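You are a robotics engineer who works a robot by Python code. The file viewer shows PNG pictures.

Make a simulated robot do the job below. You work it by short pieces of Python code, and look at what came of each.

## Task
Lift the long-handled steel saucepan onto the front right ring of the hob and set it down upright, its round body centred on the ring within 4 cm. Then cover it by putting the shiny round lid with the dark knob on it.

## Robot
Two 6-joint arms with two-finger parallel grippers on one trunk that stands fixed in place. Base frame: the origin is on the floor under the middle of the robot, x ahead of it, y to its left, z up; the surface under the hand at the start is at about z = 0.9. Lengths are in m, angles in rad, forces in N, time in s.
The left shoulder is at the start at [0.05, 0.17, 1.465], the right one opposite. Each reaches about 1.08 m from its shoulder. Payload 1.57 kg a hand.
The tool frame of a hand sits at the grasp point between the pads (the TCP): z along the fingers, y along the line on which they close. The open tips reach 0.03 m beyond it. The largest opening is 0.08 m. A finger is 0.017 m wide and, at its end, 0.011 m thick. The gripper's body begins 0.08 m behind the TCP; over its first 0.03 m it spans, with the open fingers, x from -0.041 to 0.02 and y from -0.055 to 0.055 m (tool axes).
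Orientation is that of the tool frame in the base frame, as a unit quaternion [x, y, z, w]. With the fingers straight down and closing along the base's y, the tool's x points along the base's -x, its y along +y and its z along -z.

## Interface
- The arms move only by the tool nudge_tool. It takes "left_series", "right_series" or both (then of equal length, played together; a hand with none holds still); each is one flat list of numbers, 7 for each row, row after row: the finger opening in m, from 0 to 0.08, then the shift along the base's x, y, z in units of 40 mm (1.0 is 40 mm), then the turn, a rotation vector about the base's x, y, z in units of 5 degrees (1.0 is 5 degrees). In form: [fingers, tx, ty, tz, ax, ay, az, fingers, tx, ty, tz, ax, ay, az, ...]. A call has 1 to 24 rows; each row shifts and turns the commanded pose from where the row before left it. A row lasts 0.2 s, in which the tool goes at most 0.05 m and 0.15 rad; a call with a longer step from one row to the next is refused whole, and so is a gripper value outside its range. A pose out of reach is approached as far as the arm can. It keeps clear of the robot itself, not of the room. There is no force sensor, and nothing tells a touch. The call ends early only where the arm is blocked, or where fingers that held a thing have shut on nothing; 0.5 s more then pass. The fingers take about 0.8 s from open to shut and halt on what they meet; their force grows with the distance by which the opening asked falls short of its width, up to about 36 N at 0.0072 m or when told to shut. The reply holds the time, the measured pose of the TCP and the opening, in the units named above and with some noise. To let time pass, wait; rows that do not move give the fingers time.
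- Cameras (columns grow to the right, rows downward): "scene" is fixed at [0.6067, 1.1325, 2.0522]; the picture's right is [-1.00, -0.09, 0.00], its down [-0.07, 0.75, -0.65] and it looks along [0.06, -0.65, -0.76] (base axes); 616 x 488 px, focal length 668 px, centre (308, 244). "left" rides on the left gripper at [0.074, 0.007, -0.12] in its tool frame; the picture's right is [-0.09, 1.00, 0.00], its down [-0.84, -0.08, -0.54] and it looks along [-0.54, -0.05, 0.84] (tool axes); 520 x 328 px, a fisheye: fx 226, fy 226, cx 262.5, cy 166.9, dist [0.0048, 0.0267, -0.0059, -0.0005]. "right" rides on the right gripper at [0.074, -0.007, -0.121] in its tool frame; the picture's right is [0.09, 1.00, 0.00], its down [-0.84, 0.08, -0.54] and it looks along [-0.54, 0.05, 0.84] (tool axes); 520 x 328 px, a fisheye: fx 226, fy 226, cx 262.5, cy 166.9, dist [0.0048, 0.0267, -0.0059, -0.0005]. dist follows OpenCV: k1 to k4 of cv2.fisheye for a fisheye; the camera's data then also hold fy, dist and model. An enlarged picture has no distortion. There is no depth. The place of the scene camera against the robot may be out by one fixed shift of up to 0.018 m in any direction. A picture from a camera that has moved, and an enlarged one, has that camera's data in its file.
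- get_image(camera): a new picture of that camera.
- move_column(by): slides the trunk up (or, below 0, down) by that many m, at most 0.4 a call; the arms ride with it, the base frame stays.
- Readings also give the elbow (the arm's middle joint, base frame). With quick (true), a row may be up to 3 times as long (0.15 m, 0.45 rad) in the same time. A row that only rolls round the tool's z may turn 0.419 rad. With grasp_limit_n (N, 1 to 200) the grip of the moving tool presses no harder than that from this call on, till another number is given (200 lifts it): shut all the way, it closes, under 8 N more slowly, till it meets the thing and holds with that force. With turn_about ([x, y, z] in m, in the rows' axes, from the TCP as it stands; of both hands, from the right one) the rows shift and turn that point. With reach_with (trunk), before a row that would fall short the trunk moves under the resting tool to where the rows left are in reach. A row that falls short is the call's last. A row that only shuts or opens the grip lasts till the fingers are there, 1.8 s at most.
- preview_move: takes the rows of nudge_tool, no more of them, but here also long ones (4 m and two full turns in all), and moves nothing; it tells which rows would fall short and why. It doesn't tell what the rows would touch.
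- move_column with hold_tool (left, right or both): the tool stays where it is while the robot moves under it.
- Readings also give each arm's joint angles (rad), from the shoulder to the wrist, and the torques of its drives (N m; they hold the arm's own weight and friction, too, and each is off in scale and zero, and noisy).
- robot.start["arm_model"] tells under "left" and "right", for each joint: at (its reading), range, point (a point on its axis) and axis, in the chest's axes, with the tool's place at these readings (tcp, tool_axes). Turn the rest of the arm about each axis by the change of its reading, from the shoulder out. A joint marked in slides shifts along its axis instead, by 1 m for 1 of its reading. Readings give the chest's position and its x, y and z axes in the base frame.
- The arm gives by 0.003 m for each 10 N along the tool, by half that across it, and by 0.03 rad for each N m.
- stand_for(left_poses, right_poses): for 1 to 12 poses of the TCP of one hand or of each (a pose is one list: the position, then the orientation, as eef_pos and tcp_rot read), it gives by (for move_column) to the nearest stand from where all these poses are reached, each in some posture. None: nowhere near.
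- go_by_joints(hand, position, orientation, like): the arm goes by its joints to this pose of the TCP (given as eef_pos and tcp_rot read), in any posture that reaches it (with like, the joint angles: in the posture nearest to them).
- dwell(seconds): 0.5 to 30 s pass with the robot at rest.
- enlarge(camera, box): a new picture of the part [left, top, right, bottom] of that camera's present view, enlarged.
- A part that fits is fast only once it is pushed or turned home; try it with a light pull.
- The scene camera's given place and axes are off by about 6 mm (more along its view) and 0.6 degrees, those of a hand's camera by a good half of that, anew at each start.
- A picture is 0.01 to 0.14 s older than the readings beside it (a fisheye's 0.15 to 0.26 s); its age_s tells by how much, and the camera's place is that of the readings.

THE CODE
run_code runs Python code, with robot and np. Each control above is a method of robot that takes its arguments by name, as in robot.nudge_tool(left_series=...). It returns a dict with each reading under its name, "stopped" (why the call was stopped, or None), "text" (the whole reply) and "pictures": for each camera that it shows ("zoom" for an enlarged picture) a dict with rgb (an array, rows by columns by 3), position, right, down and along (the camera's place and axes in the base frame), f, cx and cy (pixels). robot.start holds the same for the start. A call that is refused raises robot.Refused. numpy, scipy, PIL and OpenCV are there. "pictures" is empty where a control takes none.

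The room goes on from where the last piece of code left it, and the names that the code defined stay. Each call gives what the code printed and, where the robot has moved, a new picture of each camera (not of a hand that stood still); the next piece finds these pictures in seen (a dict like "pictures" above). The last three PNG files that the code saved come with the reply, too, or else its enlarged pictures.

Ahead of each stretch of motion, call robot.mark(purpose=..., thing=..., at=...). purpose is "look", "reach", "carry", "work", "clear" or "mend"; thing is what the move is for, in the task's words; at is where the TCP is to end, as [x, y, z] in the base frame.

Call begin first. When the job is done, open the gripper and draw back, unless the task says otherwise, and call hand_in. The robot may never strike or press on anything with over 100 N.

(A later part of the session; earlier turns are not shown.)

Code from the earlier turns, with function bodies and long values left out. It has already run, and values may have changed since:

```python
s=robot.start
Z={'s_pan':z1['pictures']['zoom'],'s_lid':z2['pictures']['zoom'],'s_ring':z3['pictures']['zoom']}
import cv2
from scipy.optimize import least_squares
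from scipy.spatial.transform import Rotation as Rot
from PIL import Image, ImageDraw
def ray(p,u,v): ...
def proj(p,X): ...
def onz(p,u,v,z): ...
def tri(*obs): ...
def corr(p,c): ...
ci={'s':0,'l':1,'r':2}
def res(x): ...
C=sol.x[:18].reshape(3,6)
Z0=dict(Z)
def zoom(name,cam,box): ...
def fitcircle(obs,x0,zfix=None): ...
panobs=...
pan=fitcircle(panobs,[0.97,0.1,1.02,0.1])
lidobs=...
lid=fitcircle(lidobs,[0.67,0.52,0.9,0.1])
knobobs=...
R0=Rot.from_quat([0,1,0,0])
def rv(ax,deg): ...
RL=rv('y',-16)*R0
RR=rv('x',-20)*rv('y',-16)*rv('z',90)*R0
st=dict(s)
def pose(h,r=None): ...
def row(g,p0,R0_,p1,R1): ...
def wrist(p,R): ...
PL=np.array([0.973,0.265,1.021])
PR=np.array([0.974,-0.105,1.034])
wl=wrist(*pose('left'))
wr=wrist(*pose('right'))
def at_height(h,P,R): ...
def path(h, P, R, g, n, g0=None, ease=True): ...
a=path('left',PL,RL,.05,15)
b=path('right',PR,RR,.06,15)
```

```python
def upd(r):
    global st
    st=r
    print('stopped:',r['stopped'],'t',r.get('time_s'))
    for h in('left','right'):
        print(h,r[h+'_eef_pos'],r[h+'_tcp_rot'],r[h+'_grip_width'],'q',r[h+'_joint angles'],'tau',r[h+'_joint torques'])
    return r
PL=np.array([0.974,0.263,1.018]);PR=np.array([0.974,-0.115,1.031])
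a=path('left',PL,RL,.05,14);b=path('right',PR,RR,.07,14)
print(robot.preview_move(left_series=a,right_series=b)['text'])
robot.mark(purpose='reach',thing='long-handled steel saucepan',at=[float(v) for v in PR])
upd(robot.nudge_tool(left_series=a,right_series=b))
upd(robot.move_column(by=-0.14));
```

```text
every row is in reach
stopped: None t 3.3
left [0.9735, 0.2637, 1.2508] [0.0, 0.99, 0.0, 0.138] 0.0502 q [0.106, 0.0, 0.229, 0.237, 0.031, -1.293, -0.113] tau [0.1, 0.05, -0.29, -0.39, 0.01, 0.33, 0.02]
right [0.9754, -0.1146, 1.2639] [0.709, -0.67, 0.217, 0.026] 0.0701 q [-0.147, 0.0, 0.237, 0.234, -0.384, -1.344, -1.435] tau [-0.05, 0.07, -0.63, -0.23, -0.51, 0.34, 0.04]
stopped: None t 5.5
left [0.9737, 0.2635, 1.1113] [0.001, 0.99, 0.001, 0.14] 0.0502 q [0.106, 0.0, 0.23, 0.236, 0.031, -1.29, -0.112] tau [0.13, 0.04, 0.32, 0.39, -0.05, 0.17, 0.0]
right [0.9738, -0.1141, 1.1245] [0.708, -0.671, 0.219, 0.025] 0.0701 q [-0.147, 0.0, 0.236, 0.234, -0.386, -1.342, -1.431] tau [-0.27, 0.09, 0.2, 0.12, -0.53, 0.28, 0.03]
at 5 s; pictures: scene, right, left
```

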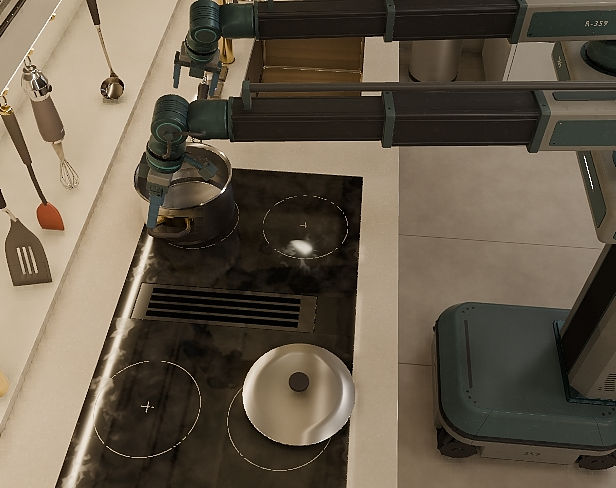

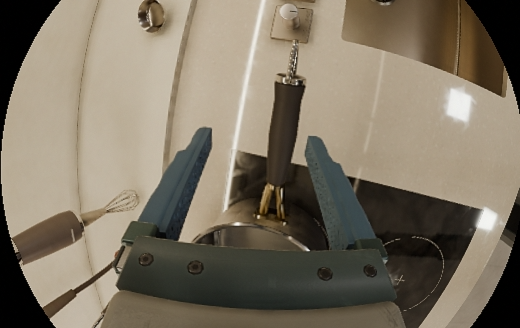

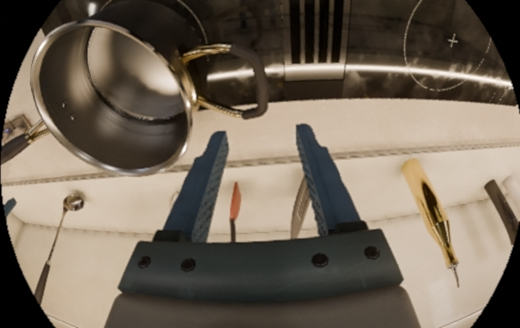

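```python
def hcorr(p,h):
    # carry the start correction with the hand
    D=pose(h)[1]*pose(h,s)[1].inv();c=C[ci[h[0]]]
    return corr(p,np.r_[D.apply(c[:3]),D.apply(c[3:])])
def zoom(name,cam,box):
    p=robot.enlarge(camera=cam,box=box)['pictures']['zoom'];Z0[name]=p
    Z[name]=corr(p,C[0]) if cam=='scene' else hcorr(p,cam)
def circ(c,r,n=72):
    t=np.linspace(0,2*np.pi,n);return np.c_[c[0]+r*np.cos(t),c[1]+r*np.sin(t),np.full(n,c[2])]
def overlay(name,pts,fn):
    im=Image.fromarray(Z[name]['rgb']).convert('RGB');d=ImageDraw.Draw(im)
    for P,col in pts:
        for u,v in proj(Z[name],P): d.ellipse([u-1.5,v-1.5,u+1.5,v+1.5],fill=col)
    im.save(fn)
def fingers(P,R,g):
    return np.array([np.array(P)+R.apply([x,sg*(g/2+t),0]) for sg in(-1,1) for t in(0,0.011) for x in(-.0085,.0085)])
zoom('l_a','left',[170,20,310,140]);zoom('r_a','right',[190,30,380,240])
dz=-0.093
for h,n,g in(('left','l_a',.05),('right','r_a',.07)):
    p,R=pose(h);p=p+[0,0,dz]
    overlay(n,[(p,'red'),(fingers(p,R,g),'lime'),(circ(pan[0][:3],pan[0][3]),'cyan'),([[0.9737,-0.08,1.027],[0.975,-0.182,1.063]],'yellow')],n+'.png')
```

```text
at 5 s; pictures: l_a.png, r_a.png
```

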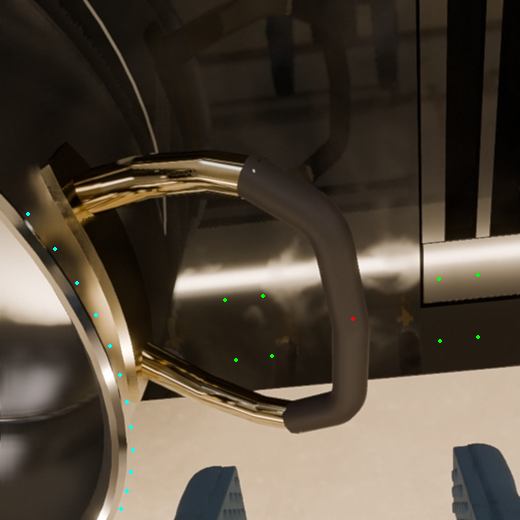

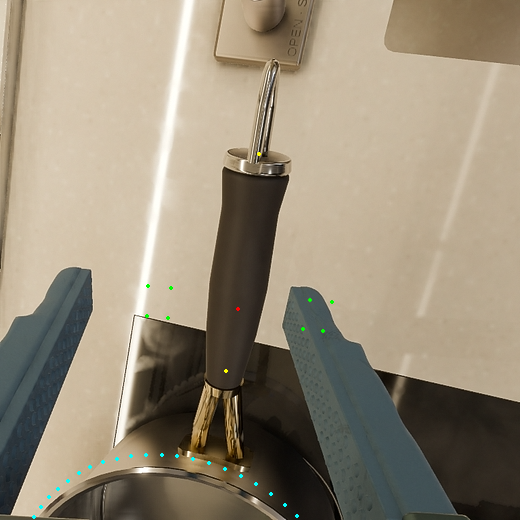

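```python
upd(robot.move_column(by=-0.094))
zoom('l_b','left',[170,60,350,240]);zoom('r_b','right',[160,30,380,250]);zoom('s_b','scene',[110,50,290,260])
```

```text
stopped: None t 7.1
left [0.9734, 0.2631, 1.0181] [0.001, 0.99, 0.001, 0.14] 0.0502 q [0.108, 0.0, 0.23, 0.236, 0.031, -1.29, -0.113] tau [-0.26, 0.02, 0.26, 0.29, 0.0, 0.23, 0.0]
right [0.9749, -0.1147, 1.0299] [0.708, -0.671, 0.219, 0.025] 0.0701 q [-0.148, 0.0, 0.236, 0.234, -0.386, -1.342, -1.431] tau [-0.09, 0.07, 0.58, 0.09, -0.39, 0.17, 0.0]
at 7 s; pictures: scene, right, left, 055_zoom.png, 056_zoom.png, 057_zoom.png
```

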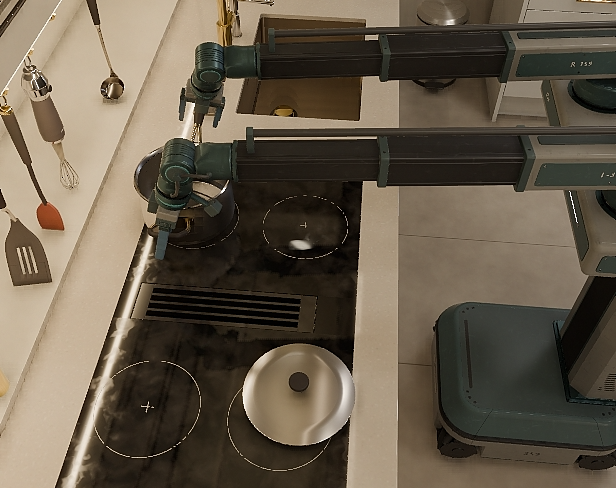

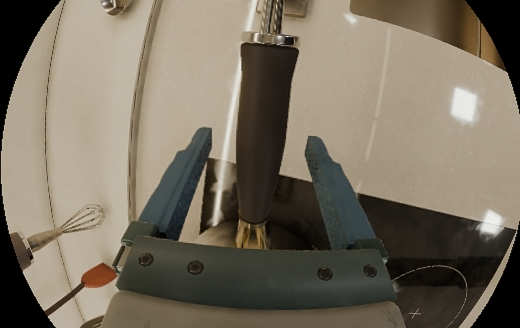

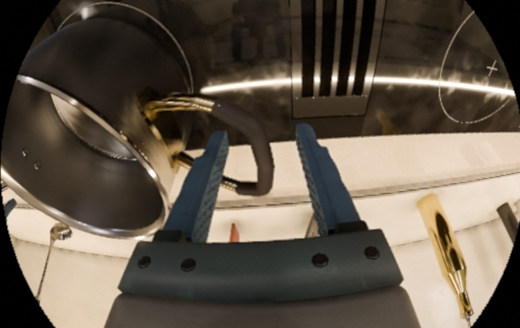

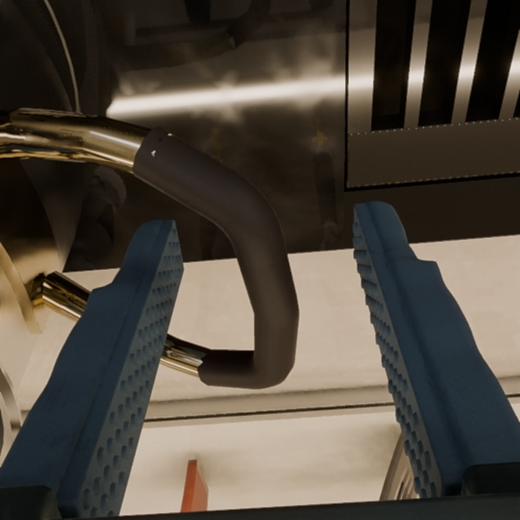

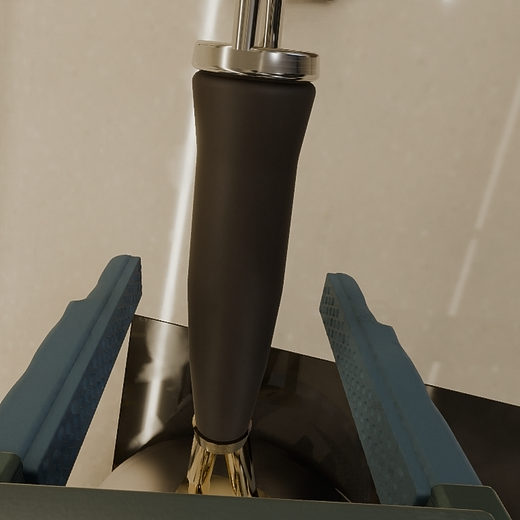

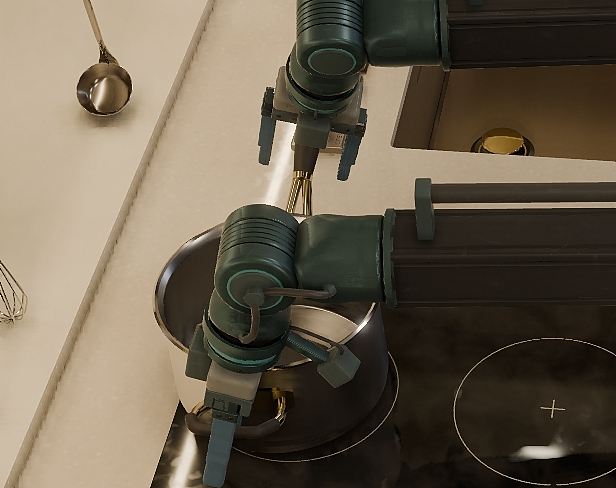

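```python
upd(robot.nudge_tool(left_series=[0,0,0,0,0,0,0],right_series=[0,0,0,0,0,0,0]))
GL=pose('left');GR=pose('right');chest_grasp=st['chest position'];print(chest_grasp)
if st['left_grip_width']>0.005 and st['right_grip_width']>0.018:
    D=np.array([0.7015-0.975,0.098-0.086,0])
    robot.mark(purpose='carry',thing='long-handled steel saucepan',at=[float(v) for v in GR[0]+D])
    upd(robot.move_column(by=0.045));print(st['chest position'])
    zoom('s_c','scene',[110,50,290,260])
```

```text
stopped: None t 8.5
left [0.9738, 0.2634, 1.0179] [-0.002, 0.99, 0.001, 0.139] 0.012 q [0.106, 0.0, 0.23, 0.236, 0.031, -1.29, -0.106] tau [-1.85, 0.05, -0.76, -0.64, 0.37, 0.0, -0.15]
right [0.9753, -0.1147, 1.0299] [0.708, -0.671, 0.219, 0.026] 0.0243 q [-0.148, 0.0, 0.236, 0.236, -0.387, -1.344, -1.431] tau [0.42, 0.08, -0.59, -0.13, -0.57, 0.27, 0.01]
[0.0026, 0.0018, 1.2309]
stopped: None t 9.7
left [0.9738, 0.2632, 1.0619] [-0.002, 0.99, 0.001, 0.139] 0.012 q [0.108, 0.0, 0.229, 0.236, 0.031, -1.29, -0.106] tau [-1.47, 0.04, -1.25, -1.17, 0.22, 0.53, -0.13]
right [0.9763, -0.1142, 1.0743] [0.709, -0.671, 0.217, 0.027] 0.0243 q [-0.148, 0.0, 0.236, 0.234, -0.386, -1.342, -1.433] tau [-0.68, 0.08, -0.62, -0.2, -0.99, 0.88, -0.03]
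[0.0046, 0.0007, 1.2769]
at 10 s; pictures: scene, right, left, 061_zoom.png
```

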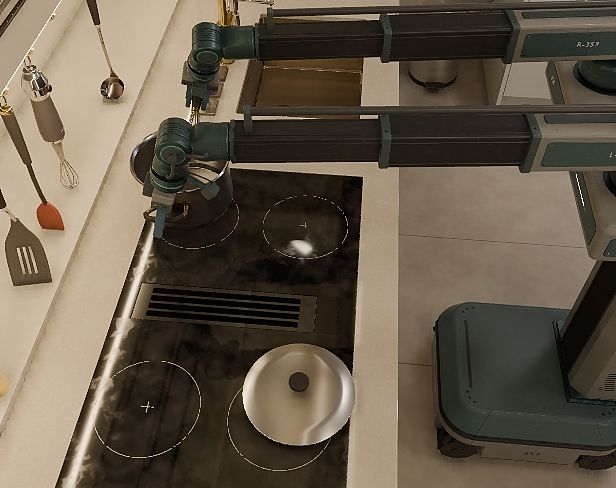

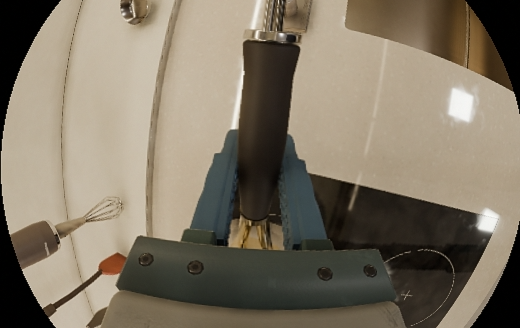

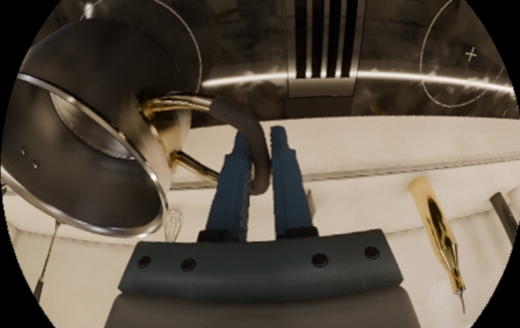

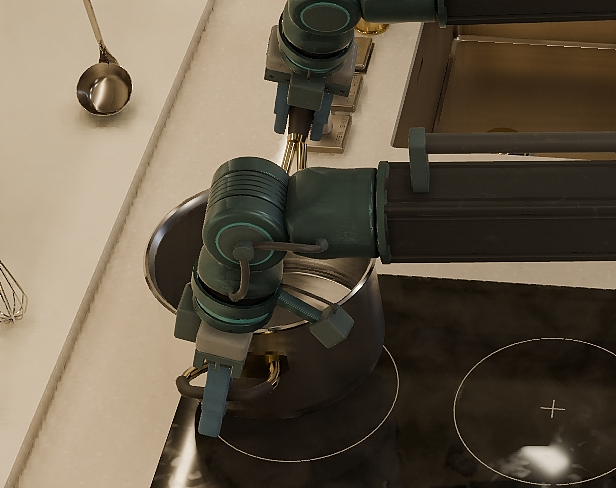

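```python
def shift(g,D,n):
    t=np.linspace(0,1,n+1);t=3*t*t-2*t**3
    return [float(v) for d in np.diff(t) for v in [g,*(np.array(D)*d/0.04),0,0,0]]
a=shift(0,D,12)
pv=robot.preview_move(left_series=a,right_series=a)['text'];print(pv)
if 'every row is in reach' in pv:
    upd(robot.nudge_tool(left_series=a,right_series=a))
    if st['stopped'] is None:
        upd(robot.move_column(by=-0.045));print(st['chest position'])
    zoom('s_d','scene',[215,70,395,280])
```

```text
every row is in reach
stopped: None t 13.2
left [0.7, 0.276, 1.0634] [-0.001, 0.99, -0.001, 0.139] 0.012 q [0.176, 0.0, 0.096, 0.101, 0.052, -1.295, -0.182] tau [-0.17, 0.04, -0.04, -0.21, 0.16, 0.6, -0.05]
right [0.7, -0.1015, 1.0771] [0.707, -0.672, 0.218, 0.026] 0.0243 q [-0.234, 0.0, 0.101, 0.101, -0.401, -1.379, -1.347] tau [-0.4, 0.09, -0.37, 0.16, -1.13, 0.62, -0.14]
stopped: None t 14.3
left [0.6999, 0.2743, 1.0192] [-0.001, 0.99, -0.001, 0.14] 0.012 q [0.176, 0.0, 0.096, 0.101, 0.052, -1.293, -0.182] tau [0.52, 0.03, 0.69, 0.76, -0.11, 0.64, -0.06]
right [0.6996, -0.1024, 1.0315] [0.706, -0.674, 0.218, 0.027] 0.0243 q [-0.234, 0.0, 0.101, 0.101, -0.403, -1.379, -1.346] tau [0.7, 0.09, -0.54, -0.16, -1.46, 0.39, -0.21]
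[0.0033, 0.0007, 1.2314]
at 14 s; pictures: scene, right, left, 066_zoom.png
```

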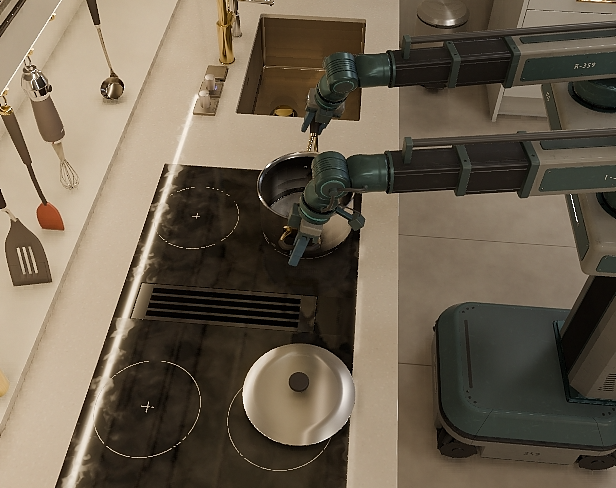

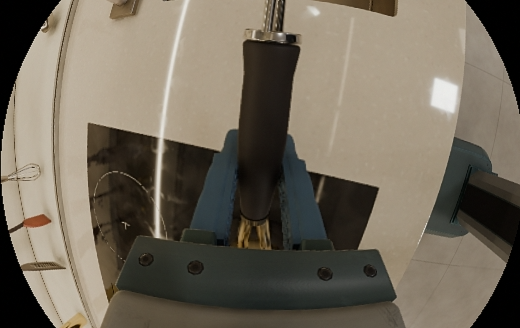

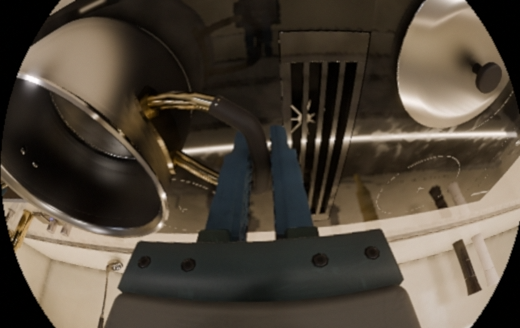

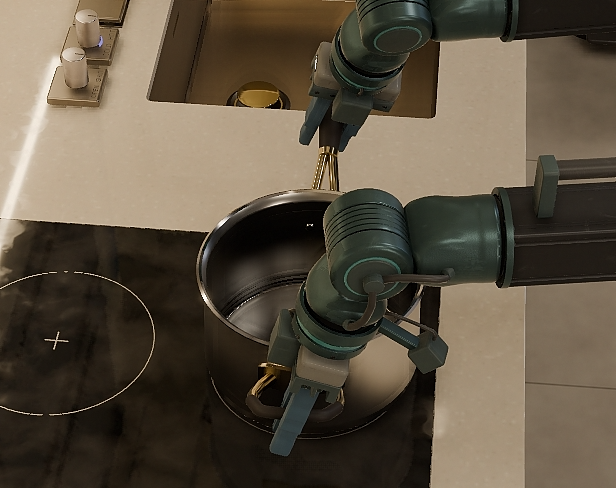

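```python
upd(robot.move_column(by=-0.003));print(st['chest position'])
```

```text
stopped: None t 15.2
left [0.6995, 0.2756, 1.0167] [-0.001, 0.99, -0.001, 0.14] 0.012 q [0.176, 0.0, 0.096, 0.101, 0.052, -1.293, -0.182] tau [0.15, 0.0, 0.35, 0.97, -0.11, 0.71, -0.03]
right [0.6982, -0.1024, 1.0283] [0.706, -0.673, 0.219, 0.027] 0.0243 q [-0.234, 0.0, 0.101, 0.101, -0.403, -1.379, -1.346] tau [0.38, 0.06, 0.42, 0.22, -0.7, 0.54, -0.29]
[0.0029, 0.001, 1.23]
at 15 s; pictures: scene
```

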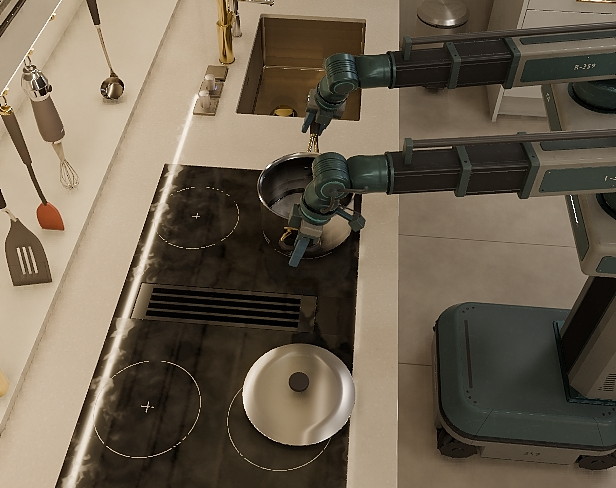

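```python
robot.mark(purpose='clear',thing='long-handled steel saucepan',at=[float(v) for v in pose('left')[0]+[0,0,0.08]])
upd(robot.nudge_tool(left_series=[0.05,0,0,0,0,0,0],right_series=[0.07,0,0,0,0,0,0]))
upd(robot.move_column(by=0.08))
K=np.array([0.6728,0.528,0.953])
a=path('left',K,R0,.07,9);b=path('right',[0.56,-0.21,1.1],pose('right')[1],.07,9)
pv=robot.preview_move(left_series=a,right_series=b)['text'];print(pv)
if 'every row is in reach' in pv:
    robot.mark(purpose='reach',thing='shiny round lid with the dark knob',at=[float(v) for v in K])
    upd(robot.nudge_tool(left_series=a,right_series=b))
    zoom('s_e','scene',[235,130,375,270]);zoom('l_e','left',[150,0,370,180]);zoom('s_lid3','scene',[215,260,375,460])
```

```text
stopped: None t 16.8
left [0.6994, 0.2756, 1.015] [-0.002, 0.99, -0.001, 0.14] 0.0504 q [0.176, 0.0, 0.096, 0.101, 0.052, -1.295, -0.182] tau [-0.03, 0.01, -0.3, -0.3, 0.04, 0.23, 0.0]
right [0.6983, -0.1024, 1.0277] [0.708, -0.671, 0.219, 0.026] 0.0696 q [-0.234, 0.0, 0.101, 0.101, -0.401, -1.379, -1.351] tau [0.17, 0.05, 0.07, -0.03, -0.46, 0.2, 0.0]
stopped: None t 18.2
left [0.7005, 0.275, 1.0952] [-0.002, 0.99, -0.001, 0.139] 0.0504 q [0.176, 0.0, 0.096, 0.101, 0.052, -1.297, -0.182] tau [0.25, 0.01, -0.41, -0.35, 0.08, 0.29, -0.01]
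right [0.7005, -0.1038, 1.1075] [0.708, -0.671, 0.218, 0.028] 0.0696 q [-0.232, 0.0, 0.103, 0.101, -0.401, -1.379, -1.351] tau [-0.57, 0.07, -0.9, -0.34, -0.58, 0.26, 0.04]
every row is in reach
stopped: None t 20.5
left [0.6722, 0.5285, 1.0854] [0.0, 1.0, -0.001, -0.001] 0.0703 q [0.524, 0.0, 0.157, 0.161, 0.002, -1.573, -0.525] tau [-0.47, 0.06, -0.1, -0.11, -0.1, 0.08, 0.06]
right [0.5597, -0.2091, 1.1073] [0.708, -0.672, 0.217, 0.026] 0.0696 q [-0.073, 0.0, 0.024, 0.024, -0.368, -1.319, -1.503] tau [-0.6, 0.07, -1.36, -0.54, -0.52, 0.22, 0.04]
at 20 s; pictures: scene, right, left, 074_zoom.png, 075_zoom.png, 076_zoom.png
```

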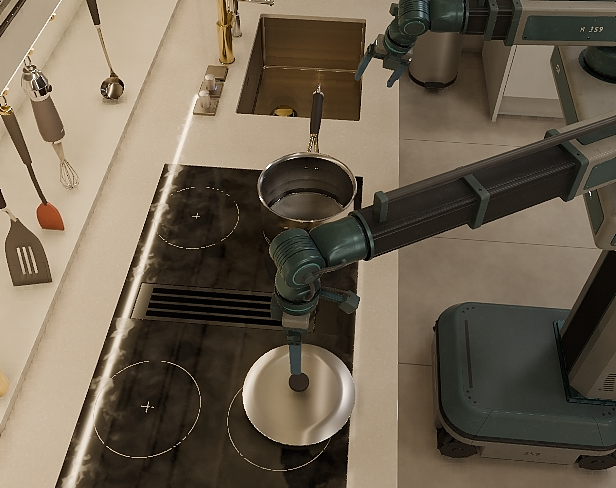

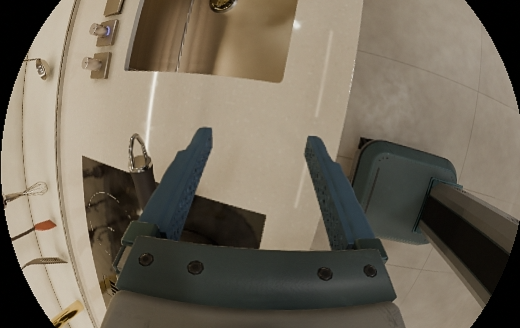

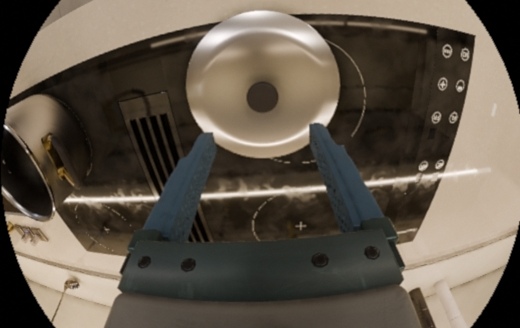

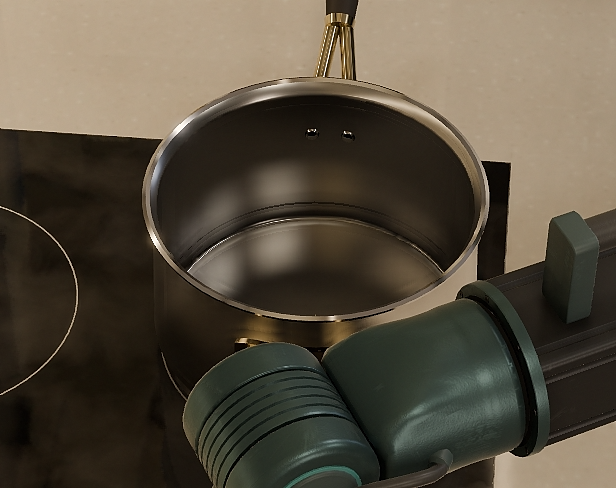

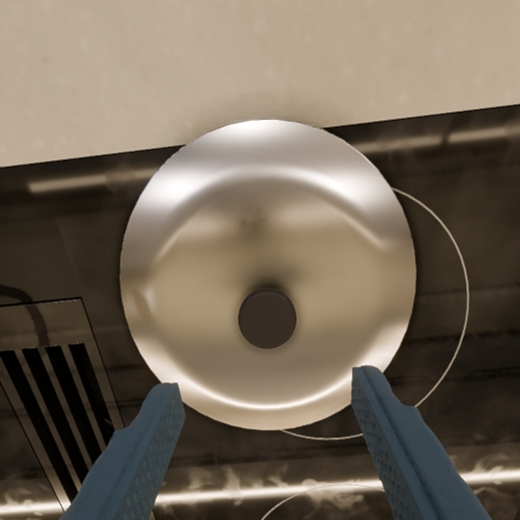

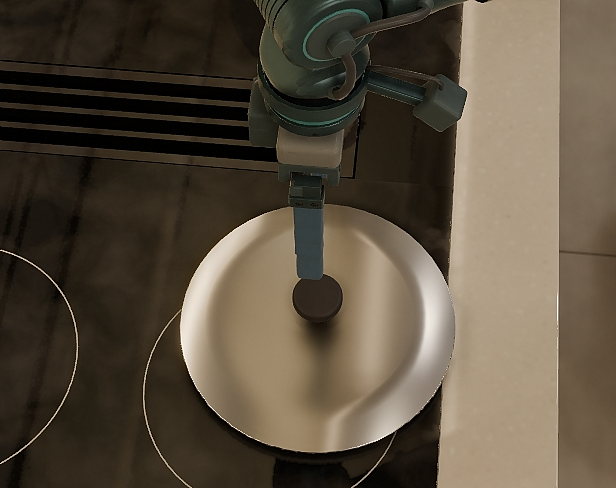

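```python
pe={'s_e':[(142,200),(155,153),(195,111),(255,85),(320,77),(390,87),(450,122),(481,165),(488,200),(476,249),(440,286),(380,312),(315,320),(250,311),(190,282),(155,243)]}
print(fitcircle(pe,[0.7,0.1,1.02,0.108],zfix=1.0223))
le={'l_e':[(120,268),(140,196),(195,140),(265,120),(340,136),(395,190),(415,270),(400,340),(330,415),(270,430),(205,417),(140,353)]}
print(fitcircle(le,[0.67,0.52,0.9,0.1],zfix=0.9029))
print(fitcircle({**le,'s_lid':lidobs['s_lid']},[0.67,0.52,0.9,0.1]))
ke={'l_e':[(238,319),(297,319),(267,349),(267,291),(247,340),(288,340)]}
print(fitcircle(ke,[0.67,0.52,0.9,0.02],zfix=0.9447))
print(fitcircle({**ke,**knobobs},[0.67,0.52,0.94,0.02]))
p,R=pose('left')
overlay('l_e',[([p[0],p[1],0.946],'red'),(fingers([p[0],p[1],0.943],R,.07),'lime'),(circ(lid[0][:3],lid[0][3]),'cyan'),(fingers(p+R.apply([0,0,.03]),R,.07),'yellow')],'l_e.png')
overlay('s_e',[(circ([0.7015,0.098,1.0223],0.108),'cyan')],'s_e.png')
```

```text
(array([0.6979, 0.0941, 2.266 , 0.1082]), array([ 0.5,  0.1,  0. , -0.6, -0.3,  1.4, -0.2, -0.9, -0.8,  1. ,  1. ,
       -0.2, -0.6, -0.2, -0. , -0.1]))
(array([0.6742, 0.5264, 0.9   , 0.1067]), array([-0.3, -0.3, -0.7, -0.6,  1.1,  1.5, -0.3, -1.3, -0.5, -0. ,  1.4,
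       -0.1]))
(array([0.6737, 0.5267, 0.9022, 0.1068]), array([-0.2, -0.5, -1.2, -1.3,  0.4,  1. , -0.6, -1.2,  0.1,  0.8,  2.2,
        0.4, -0.6, -1.2, -0.4, -0.4,  1.4, -0.7,  0.2,  0.9,  1.3, -0.1,
        0.7, -1. ]))
(array([0.6743, 0.527 , 0.9047, 0.0187]), array([ 0.3,  0.4, -0. , -0.3, -0.2, -0.2]))
(array([0.6733, 0.5276, 0.9453, 0.0187]), array([ 0.8, -0.1,  0.9, -1.2,  0.8,  0.1,  0.2,  0.6, -0.7, -0.6, -0.3,
        0.6,  0.5, -1.2, -0.5]))
at 20 s; pictures: l_e.png, s_e.png
```

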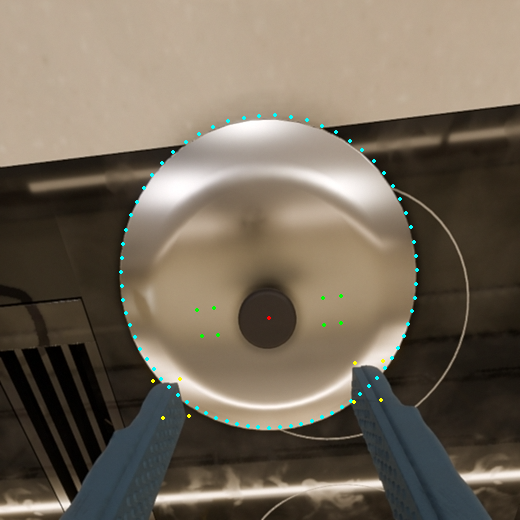

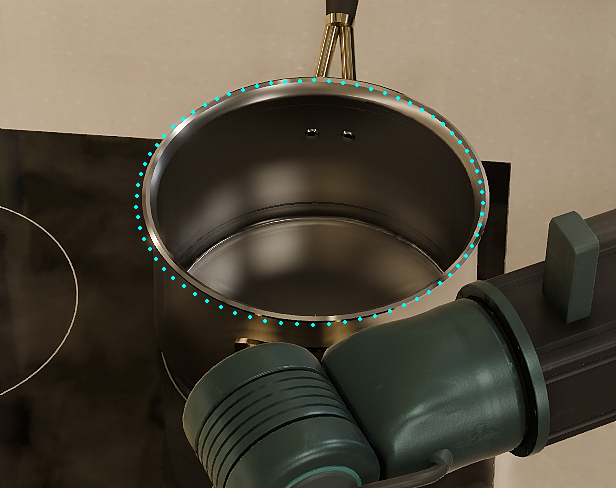

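```python
upd(robot.move_column(by=-0.133));print(st['chest position'])
if st['stopped'] is None:
    upd(robot.nudge_tool(left_series=[0,0,0,0,0,0,0]))
    GK=pose('left')
    zoom('l_f','left',[110,10,410,260]);zoom('s_f','scene',[215,300,375,460])
```

```text
stopped: None t 22.5
left [0.6722, 0.5281, 0.9541] [0.0, 1.0, 0.0, -0.001] 0.0703 q [0.524, 0.0, 0.155, 0.161, 0.0, -1.571, -0.524] tau [0.07, 0.0, -0.14, 0.36, -0.02, -0.02, 0.02]
right [0.5598, -0.2093, 0.9753] [0.708, -0.672, 0.216, 0.026] 0.0696 q [-0.073, 0.0, 0.024, 0.024, -0.367, -1.319, -1.503] tau [0.69, 0.06, 0.22, 0.1, -0.33, 0.19, -0.05]
[0.0017, -0.0002, 1.1743]
stopped: None t 24.0
left [0.6722, 0.5272, 0.953] [0.0, 1.0, -0.001, 0.003] 0.037 q [0.524, 0.0, 0.155, 0.161, 0.003, -1.566, -0.525] tau [0.5, 0.05, -0.31, -0.13, -0.17, 0.02, 0.01]
right [0.5599, -0.2094, 0.9748] [0.709, -0.671, 0.218, 0.026] 0.0696 q [-0.073, 0.0, 0.024, 0.024, -0.368, -1.319, -1.503] tau [0.07, 0.1, -0.01, -0.1, -0.43, 0.27, 0.0]
at 24 s; pictures: scene, right, left, 080_zoom.png, 081_zoom.png
```

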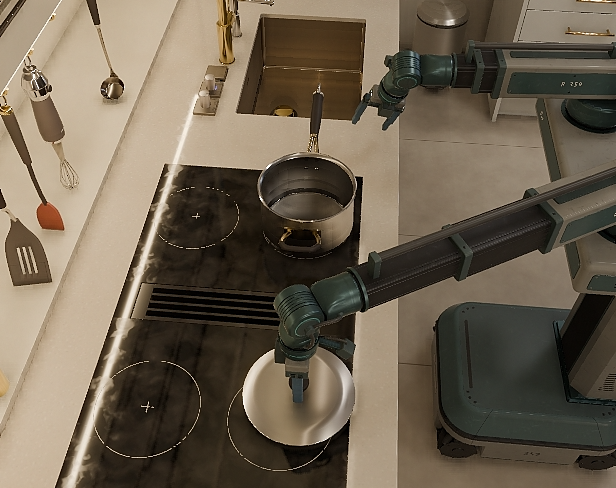

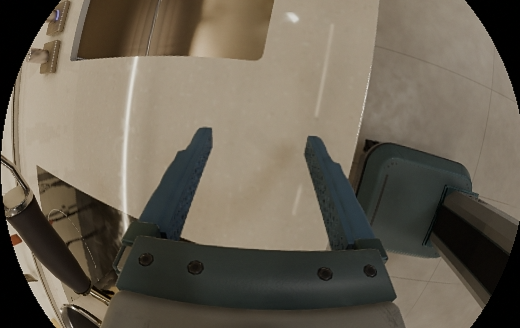

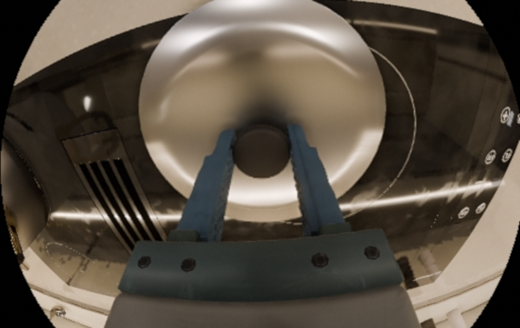

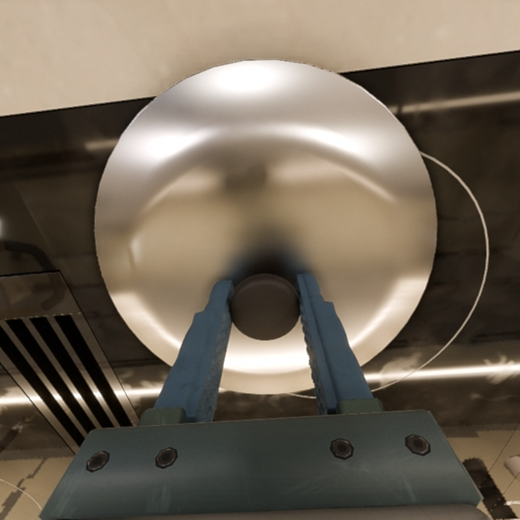

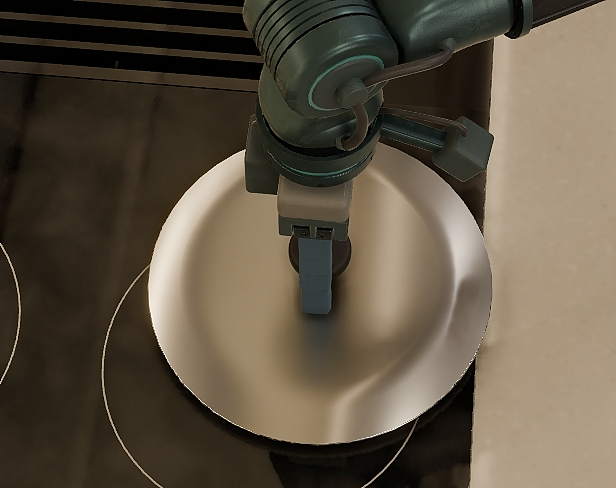

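```python
zoom('s_g','scene',[235,130,375,270])
PC=np.array([0.6985,0.0948])
T=np.array([PC[0]-0.001,PC[1],0.953+0.121])
robot.mark(purpose='carry',thing='shiny round lid with the dark knob',at=[float(v) for v in T])
upd(robot.move_column(by=0.165))
if st['stopped'] is None and st['left_grip_width']>0.03:
    d=T-pose('left')[0];d[2]=0
    a=shift(0,d,14)
    pv=robot.preview_move(left_series=a)['text'];print(pv)
    if 'every row is in reach' in pv:
        upd(robot.nudge_tool(left_series=a));print(st['chest position'])
zoom('l_h','left',[110,10,410,260]);zoom('s_h2','scene',[235,110,375,270])
```

```text
stopped: the held thing left the tool; the commanded pose is now the measured one t 26.3
left [0.6738, 0.5271, 1.0869] [0.0, 1.0, 0.0, 0.002] 0.0 q [0.522, 0.0, 0.155, 0.161, 0.002, -1.566, -0.524] tau [0.05, 0.05, -0.97, -0.39, -0.05, 0.0, -0.01]
right [0.559, -0.209, 1.1106] [0.707, -0.669, 0.227, 0.029] 0.0696 q [-0.082, 0.0, 0.024, 0.023, -0.387, -1.314, -1.491] tau [-0.34, 0.06, -1.45, -0.48, -0.55, 0.35, 0.05]
at 26 s; pictures: scene, right, left, 083_zoom.png, 085_zoom.png, 086_zoom.png
```

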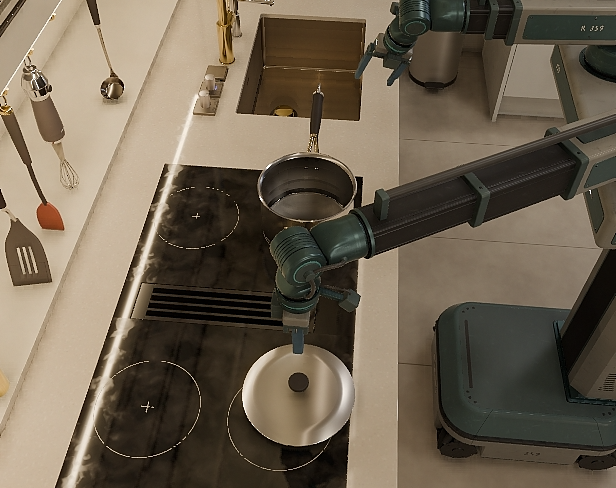

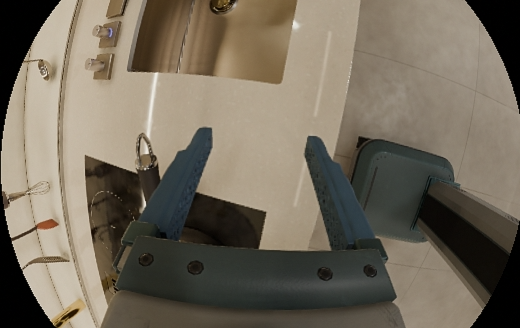

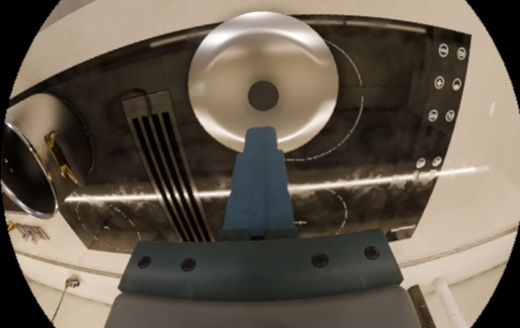

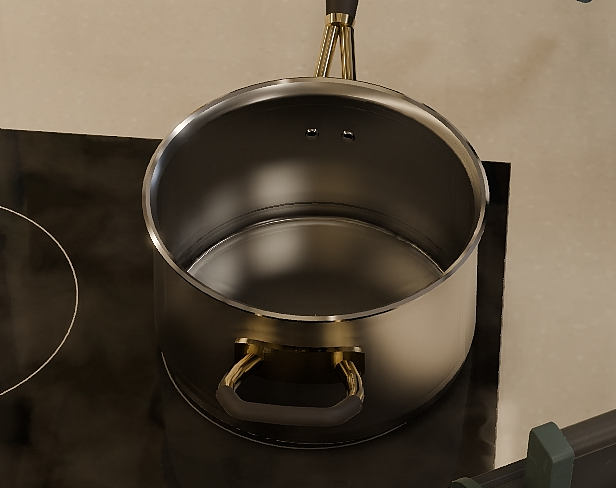

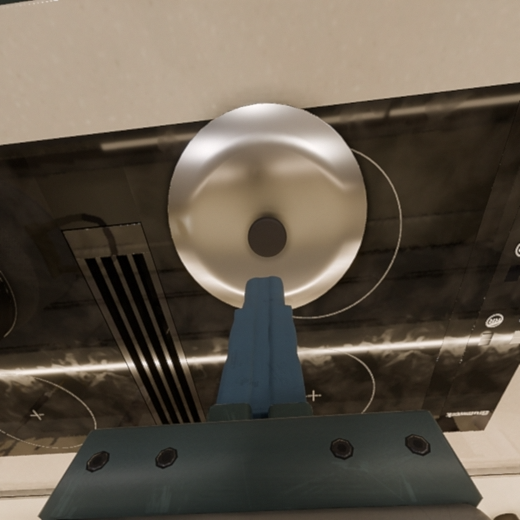

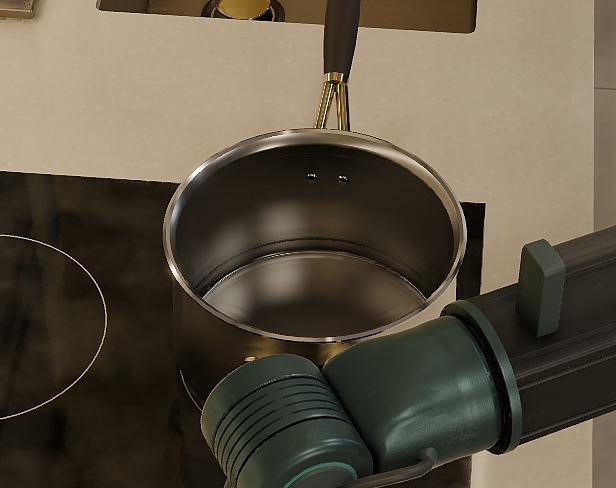

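```python
print(st['text'])
zoom('l_i','left',[150,0,370,180]);zoom('s_i','scene',[215,320,375,480]);zoom('l_k','left',[232,65,292,125])
Image.fromarray(np.hstack([Z['s_lid']['rgb'],Z['s_i']['rgb']])).save('cmp.png')
Image.fromarray(np.hstack([Z['l_i']['rgb'],Z['l_k']['rgb']])).save('cmp2.png')
Image.fromarray(np.hstack([cv2.resize(Z['l_f']['rgb'][240:400,186:346],(640,640),interpolation=cv2.INTER_CUBIC),cv2.resize(Z['s_f']['rgb'][190:350,240:400],(640,640),interpolation=cv2.INTER_CUBIC),cv2.resize(Z['r_lid2']['rgb'][220:380,200:360],(640,640),interpolation=cv2.INTER_CUBIC)])).save('cmp3.png')
```

```text
time_s: 26.3
left_eef_pos: [0.6738, 0.5271, 1.0869]
left_tcp_rot: [0.0, 1.0, 0.0, 0.002]
left_grip_width: 0.0
left_joint angles: [0.522, 0.0, 0.155, 0.161, 0.002, -1.566, -0.524]
left_joint torques: [0.05, 0.05, -0.97, -0.39, -0.05, 0.0, -0.01]
left_elbow: [0.5866, 0.4786, 1.3063]
right_eef_pos: [0.559, -0.209, 1.1106]
right_tcp_rot: [0.707, -0.669, 0.227, 0.029]
right_grip_width: 0.0696
right_joint angles: [-0.082, 0.0, 0.024, 0.023, -0.387, -1.314, -1.491]
right_joint torques: [-0.34, 0.06, -1.45, -0.48, -0.55, 0.35, 0.05]
right_elbow: [0.3985, -0.1422, 1.3074]
trunk travel left (down, up): [-0.815, 0.155]
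chest position: [0.002, 0.0014, 1.3072]
chest axes: [[1.0, 0.0, -0.0017], [0.0, 1.0, -0.0009], [0.0017, 0.0009, 1.0]]
stopped: the held thing left the tool; the commanded pose is now the measured one
at 26 s; pictures: cmp.png, cmp2.png, cmp3.png
```

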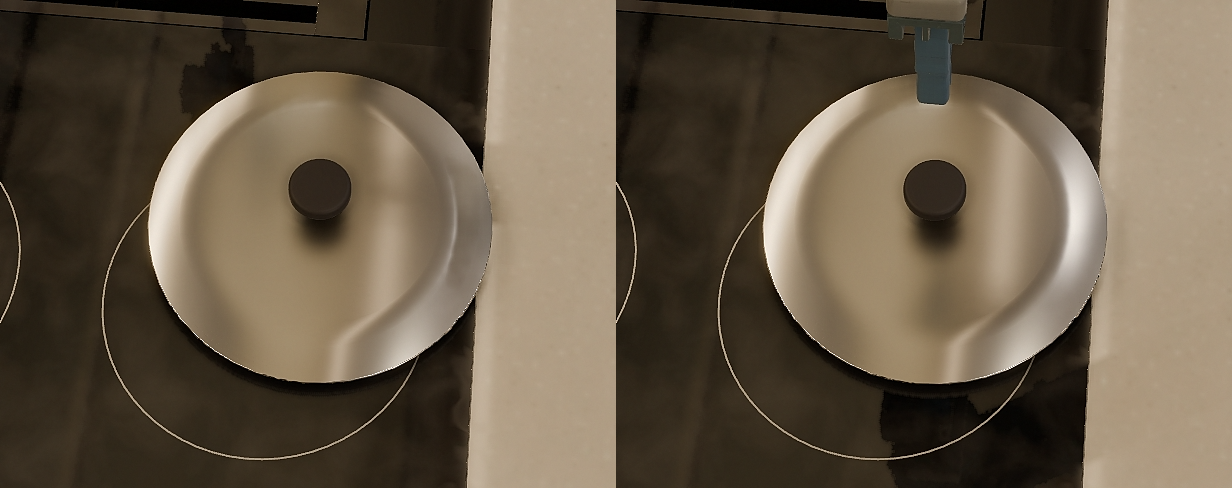

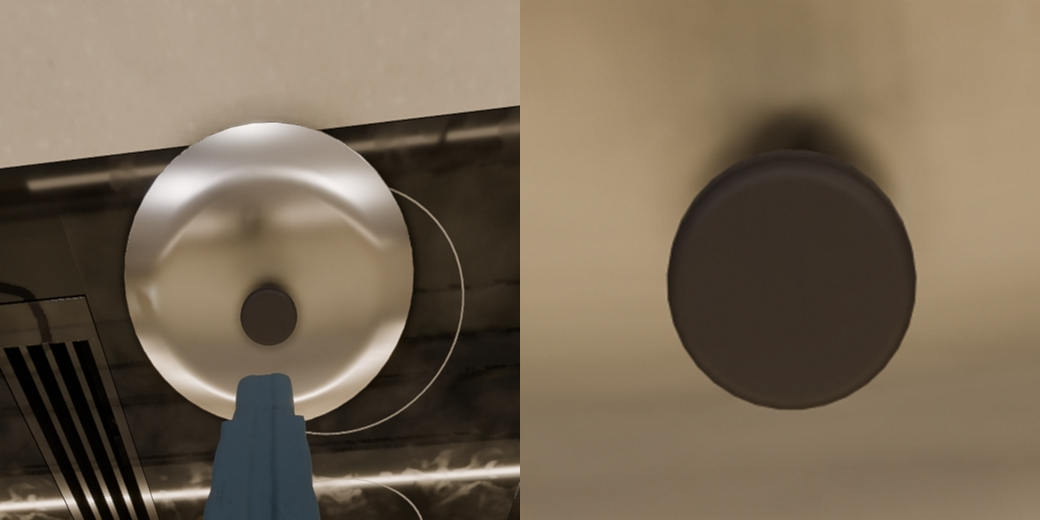

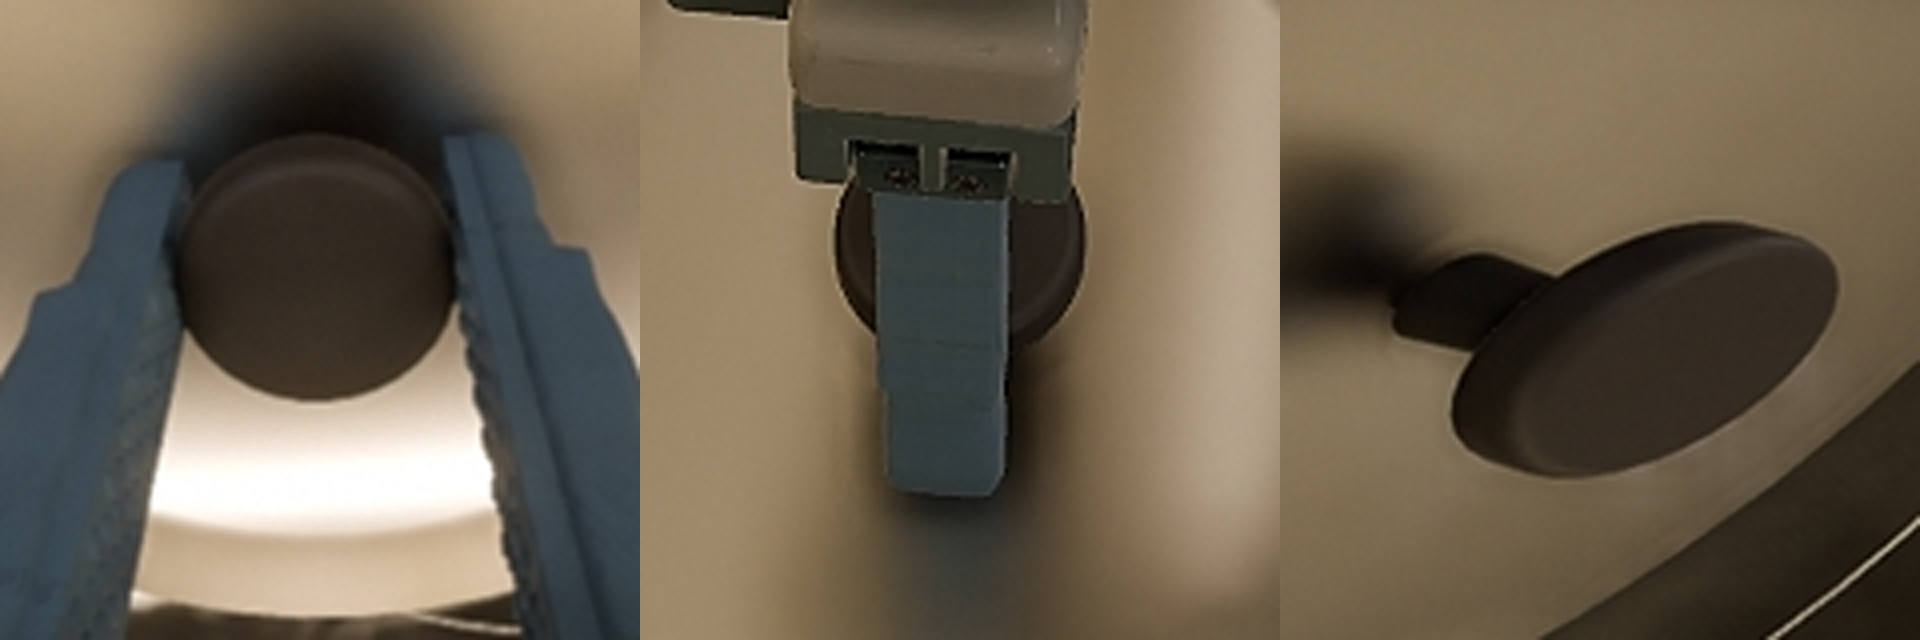

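```python
robot.mark(purpose='mend',thing='shiny round lid with the dark knob',at=[0.674,0.5275,0.950])
upd(robot.nudge_tool(left_series=[0.06,0.02,0.01,0,0,0,0]))
upd(robot.move_column(by=-0.1365));print(st['chest position'])
if st['stopped'] is None:
    upd(robot.nudge_tool(left_series=[0,0,0,0,0,0,0]))
    GK=pose('left');print(st['chest position'])
    zoom('l_m','left',[110,10,410,260]);zoom('s_m','scene',[215,300,375,460])
    upd(robot.move_column(by=0.01));print(st['chest position'])
    zoom('l_n','left',[110,10,410,260]);zoom('s_n','scene',[215,300,375,460])
    Image.fromarray(np.hstack([Z['l_m']['rgb'],Z['l_n']['rgb']])).save('cmp.png')
    Image.fromarray(np.hstack([Z['s_m']['rgb'],Z['s_n']['rgb']])).save('cmp2.png')
```

```text
stopped: None t 27.5
left [0.6729, 0.5286, 1.0886] [0.001, 1.0, -0.001, 0.001] 0.06 q [0.524, 0.0, 0.157, 0.161, 0.002, -1.571, -0.524] tau [0.52, 0.03, -0.33, -0.37, 0.03, 0.05, -0.03]
right [0.5593, -0.2087, 1.1121] [0.707, -0.67, 0.227, 0.029] 0.0696 q [-0.082, 0.0, 0.024, 0.023, -0.387, -1.314, -1.491] tau [0.05, 0.09, -0.55, -0.28, -0.46, 0.34, 0.03]
stopped: the arm was blocked; the commanded pose is now the measured one t 29.8
left [0.6726, 0.5294, 0.9519] [0.001, 1.0, -0.001, 0.002] 0.0598 q [0.524, 0.0, 0.157, 0.161, 0.002, -1.569, -0.525] tau [0.28, 0.05, -0.4, -0.49, -0.03, -0.14, 0.01]
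right [0.5595, -0.2083, 0.9763] [0.706, -0.67, 0.228, 0.029] 0.0696 q [-0.082, 0.0, 0.024, 0.023, -0.389, -1.312, -1.491] tau [-0.16, 0.09, -0.17, -0.12, -0.46, 0.34, 0.01]
[0.0011, 0.001, 1.1734]
at 30 s; pictures: scene, right, left
```

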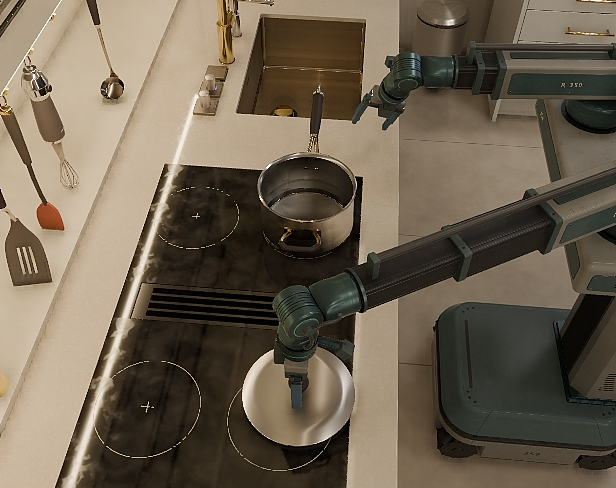

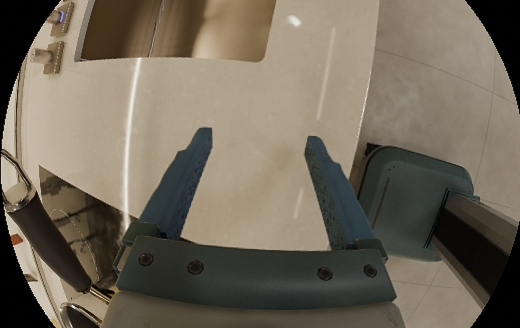

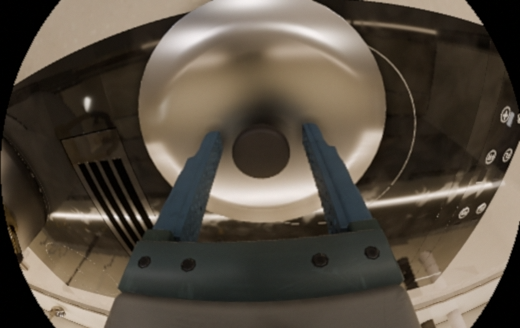

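```python
robot.mark(purpose='mend',thing='shiny round lid with the dark knob',at=[0.673,0.5285,0.957])
upd(robot.move_column(by=0.005));print(st['chest position'])
if st['stopped'] is None:
    upd(robot.nudge_tool(left_series=[0,0,0,0,0,0,0]))
    GK=pose('left');print(st['chest position'])
    zoom('l_m','left',[110,10,410,260]);zoom('s_m','scene',[215,300,375,460])
    upd(robot.move_column(by=0.01));print(st['chest position'])
    zoom('l_n','left',[110,10,410,260]);zoom('s_n','scene',[215,300,375,460])
    Image.fromarray(np.hstack([Z['l_m']['rgb'],Z['l_n']['rgb']])).save('cmp.png')
    Image.fromarray(np.hstack([Z['s_m']['rgb'],Z['s_n']['rgb']])).save('cmp2.png')
```

```text
stopped: None t 30.4
left [0.6734, 0.5279, 0.9571] [0.001, 1.0, -0.001, 0.001] 0.0598 q [0.524, 0.0, 0.157, 0.161, 0.002, -1.571, -0.525] tau [-0.38, 0.05, 0.23, 0.27, 0.01, -0.04, 0.03]
right [0.5596, -0.2088, 0.9812] [0.707, -0.669, 0.227, 0.028] 0.0696 q [-0.08, 0.0, 0.024, 0.023, -0.386, -1.314, -1.492] tau [-0.31, 0.09, 0.26, 0.11, -0.43, 0.29, 0.01]
[0.0015, 0.0007, 1.1785]
stopped: None t 31.8
left [0.6732, 0.5281, 0.9559] [0.001, 1.0, -0.002, 0.0] 0.0373 q [0.522, 0.0, 0.157, 0.162, 0.002, -1.573, -0.524] tau [-0.57, 0.04, -0.06, -0.06, 0.16, -0.09, 0.01]
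right [0.5597, -0.2086, 0.9807] [0.706, -0.67, 0.227, 0.029] 0.0696 q [-0.08, 0.0, 0.024, 0.023, -0.387, -1.312, -1.491] tau [0.18, 0.08, -0.1, -0.15, -0.43, 0.27, 0.0]
[0.0021, 0.0015, 1.177]
stopped: None t 32.7
left [0.6736, 0.5285, 0.9661] [0.001, 1.0, -0.002, -0.001] 0.0373 q [0.524, 0.0, 0.157, 0.161, 0.002, -1.574, -0.524] tau [-0.12, 0.03, 0.05, -0.16, -0.01, -0.04, 0.01]
right [0.5581, -0.2092, 0.9905] [0.707, -0.669, 0.227, 0.028] 0.0696 q [-0.08, 0.0, 0.024, 0.023, -0.387, -1.314, -1.491] tau [0.45, 0.08, 0.03, 0.05, -0.48, 0.3, 0.0]
[0.002, 0.0011, 1.1873]
at 33 s; pictures: scene, right, left, cmp.png, cmp2.png
```

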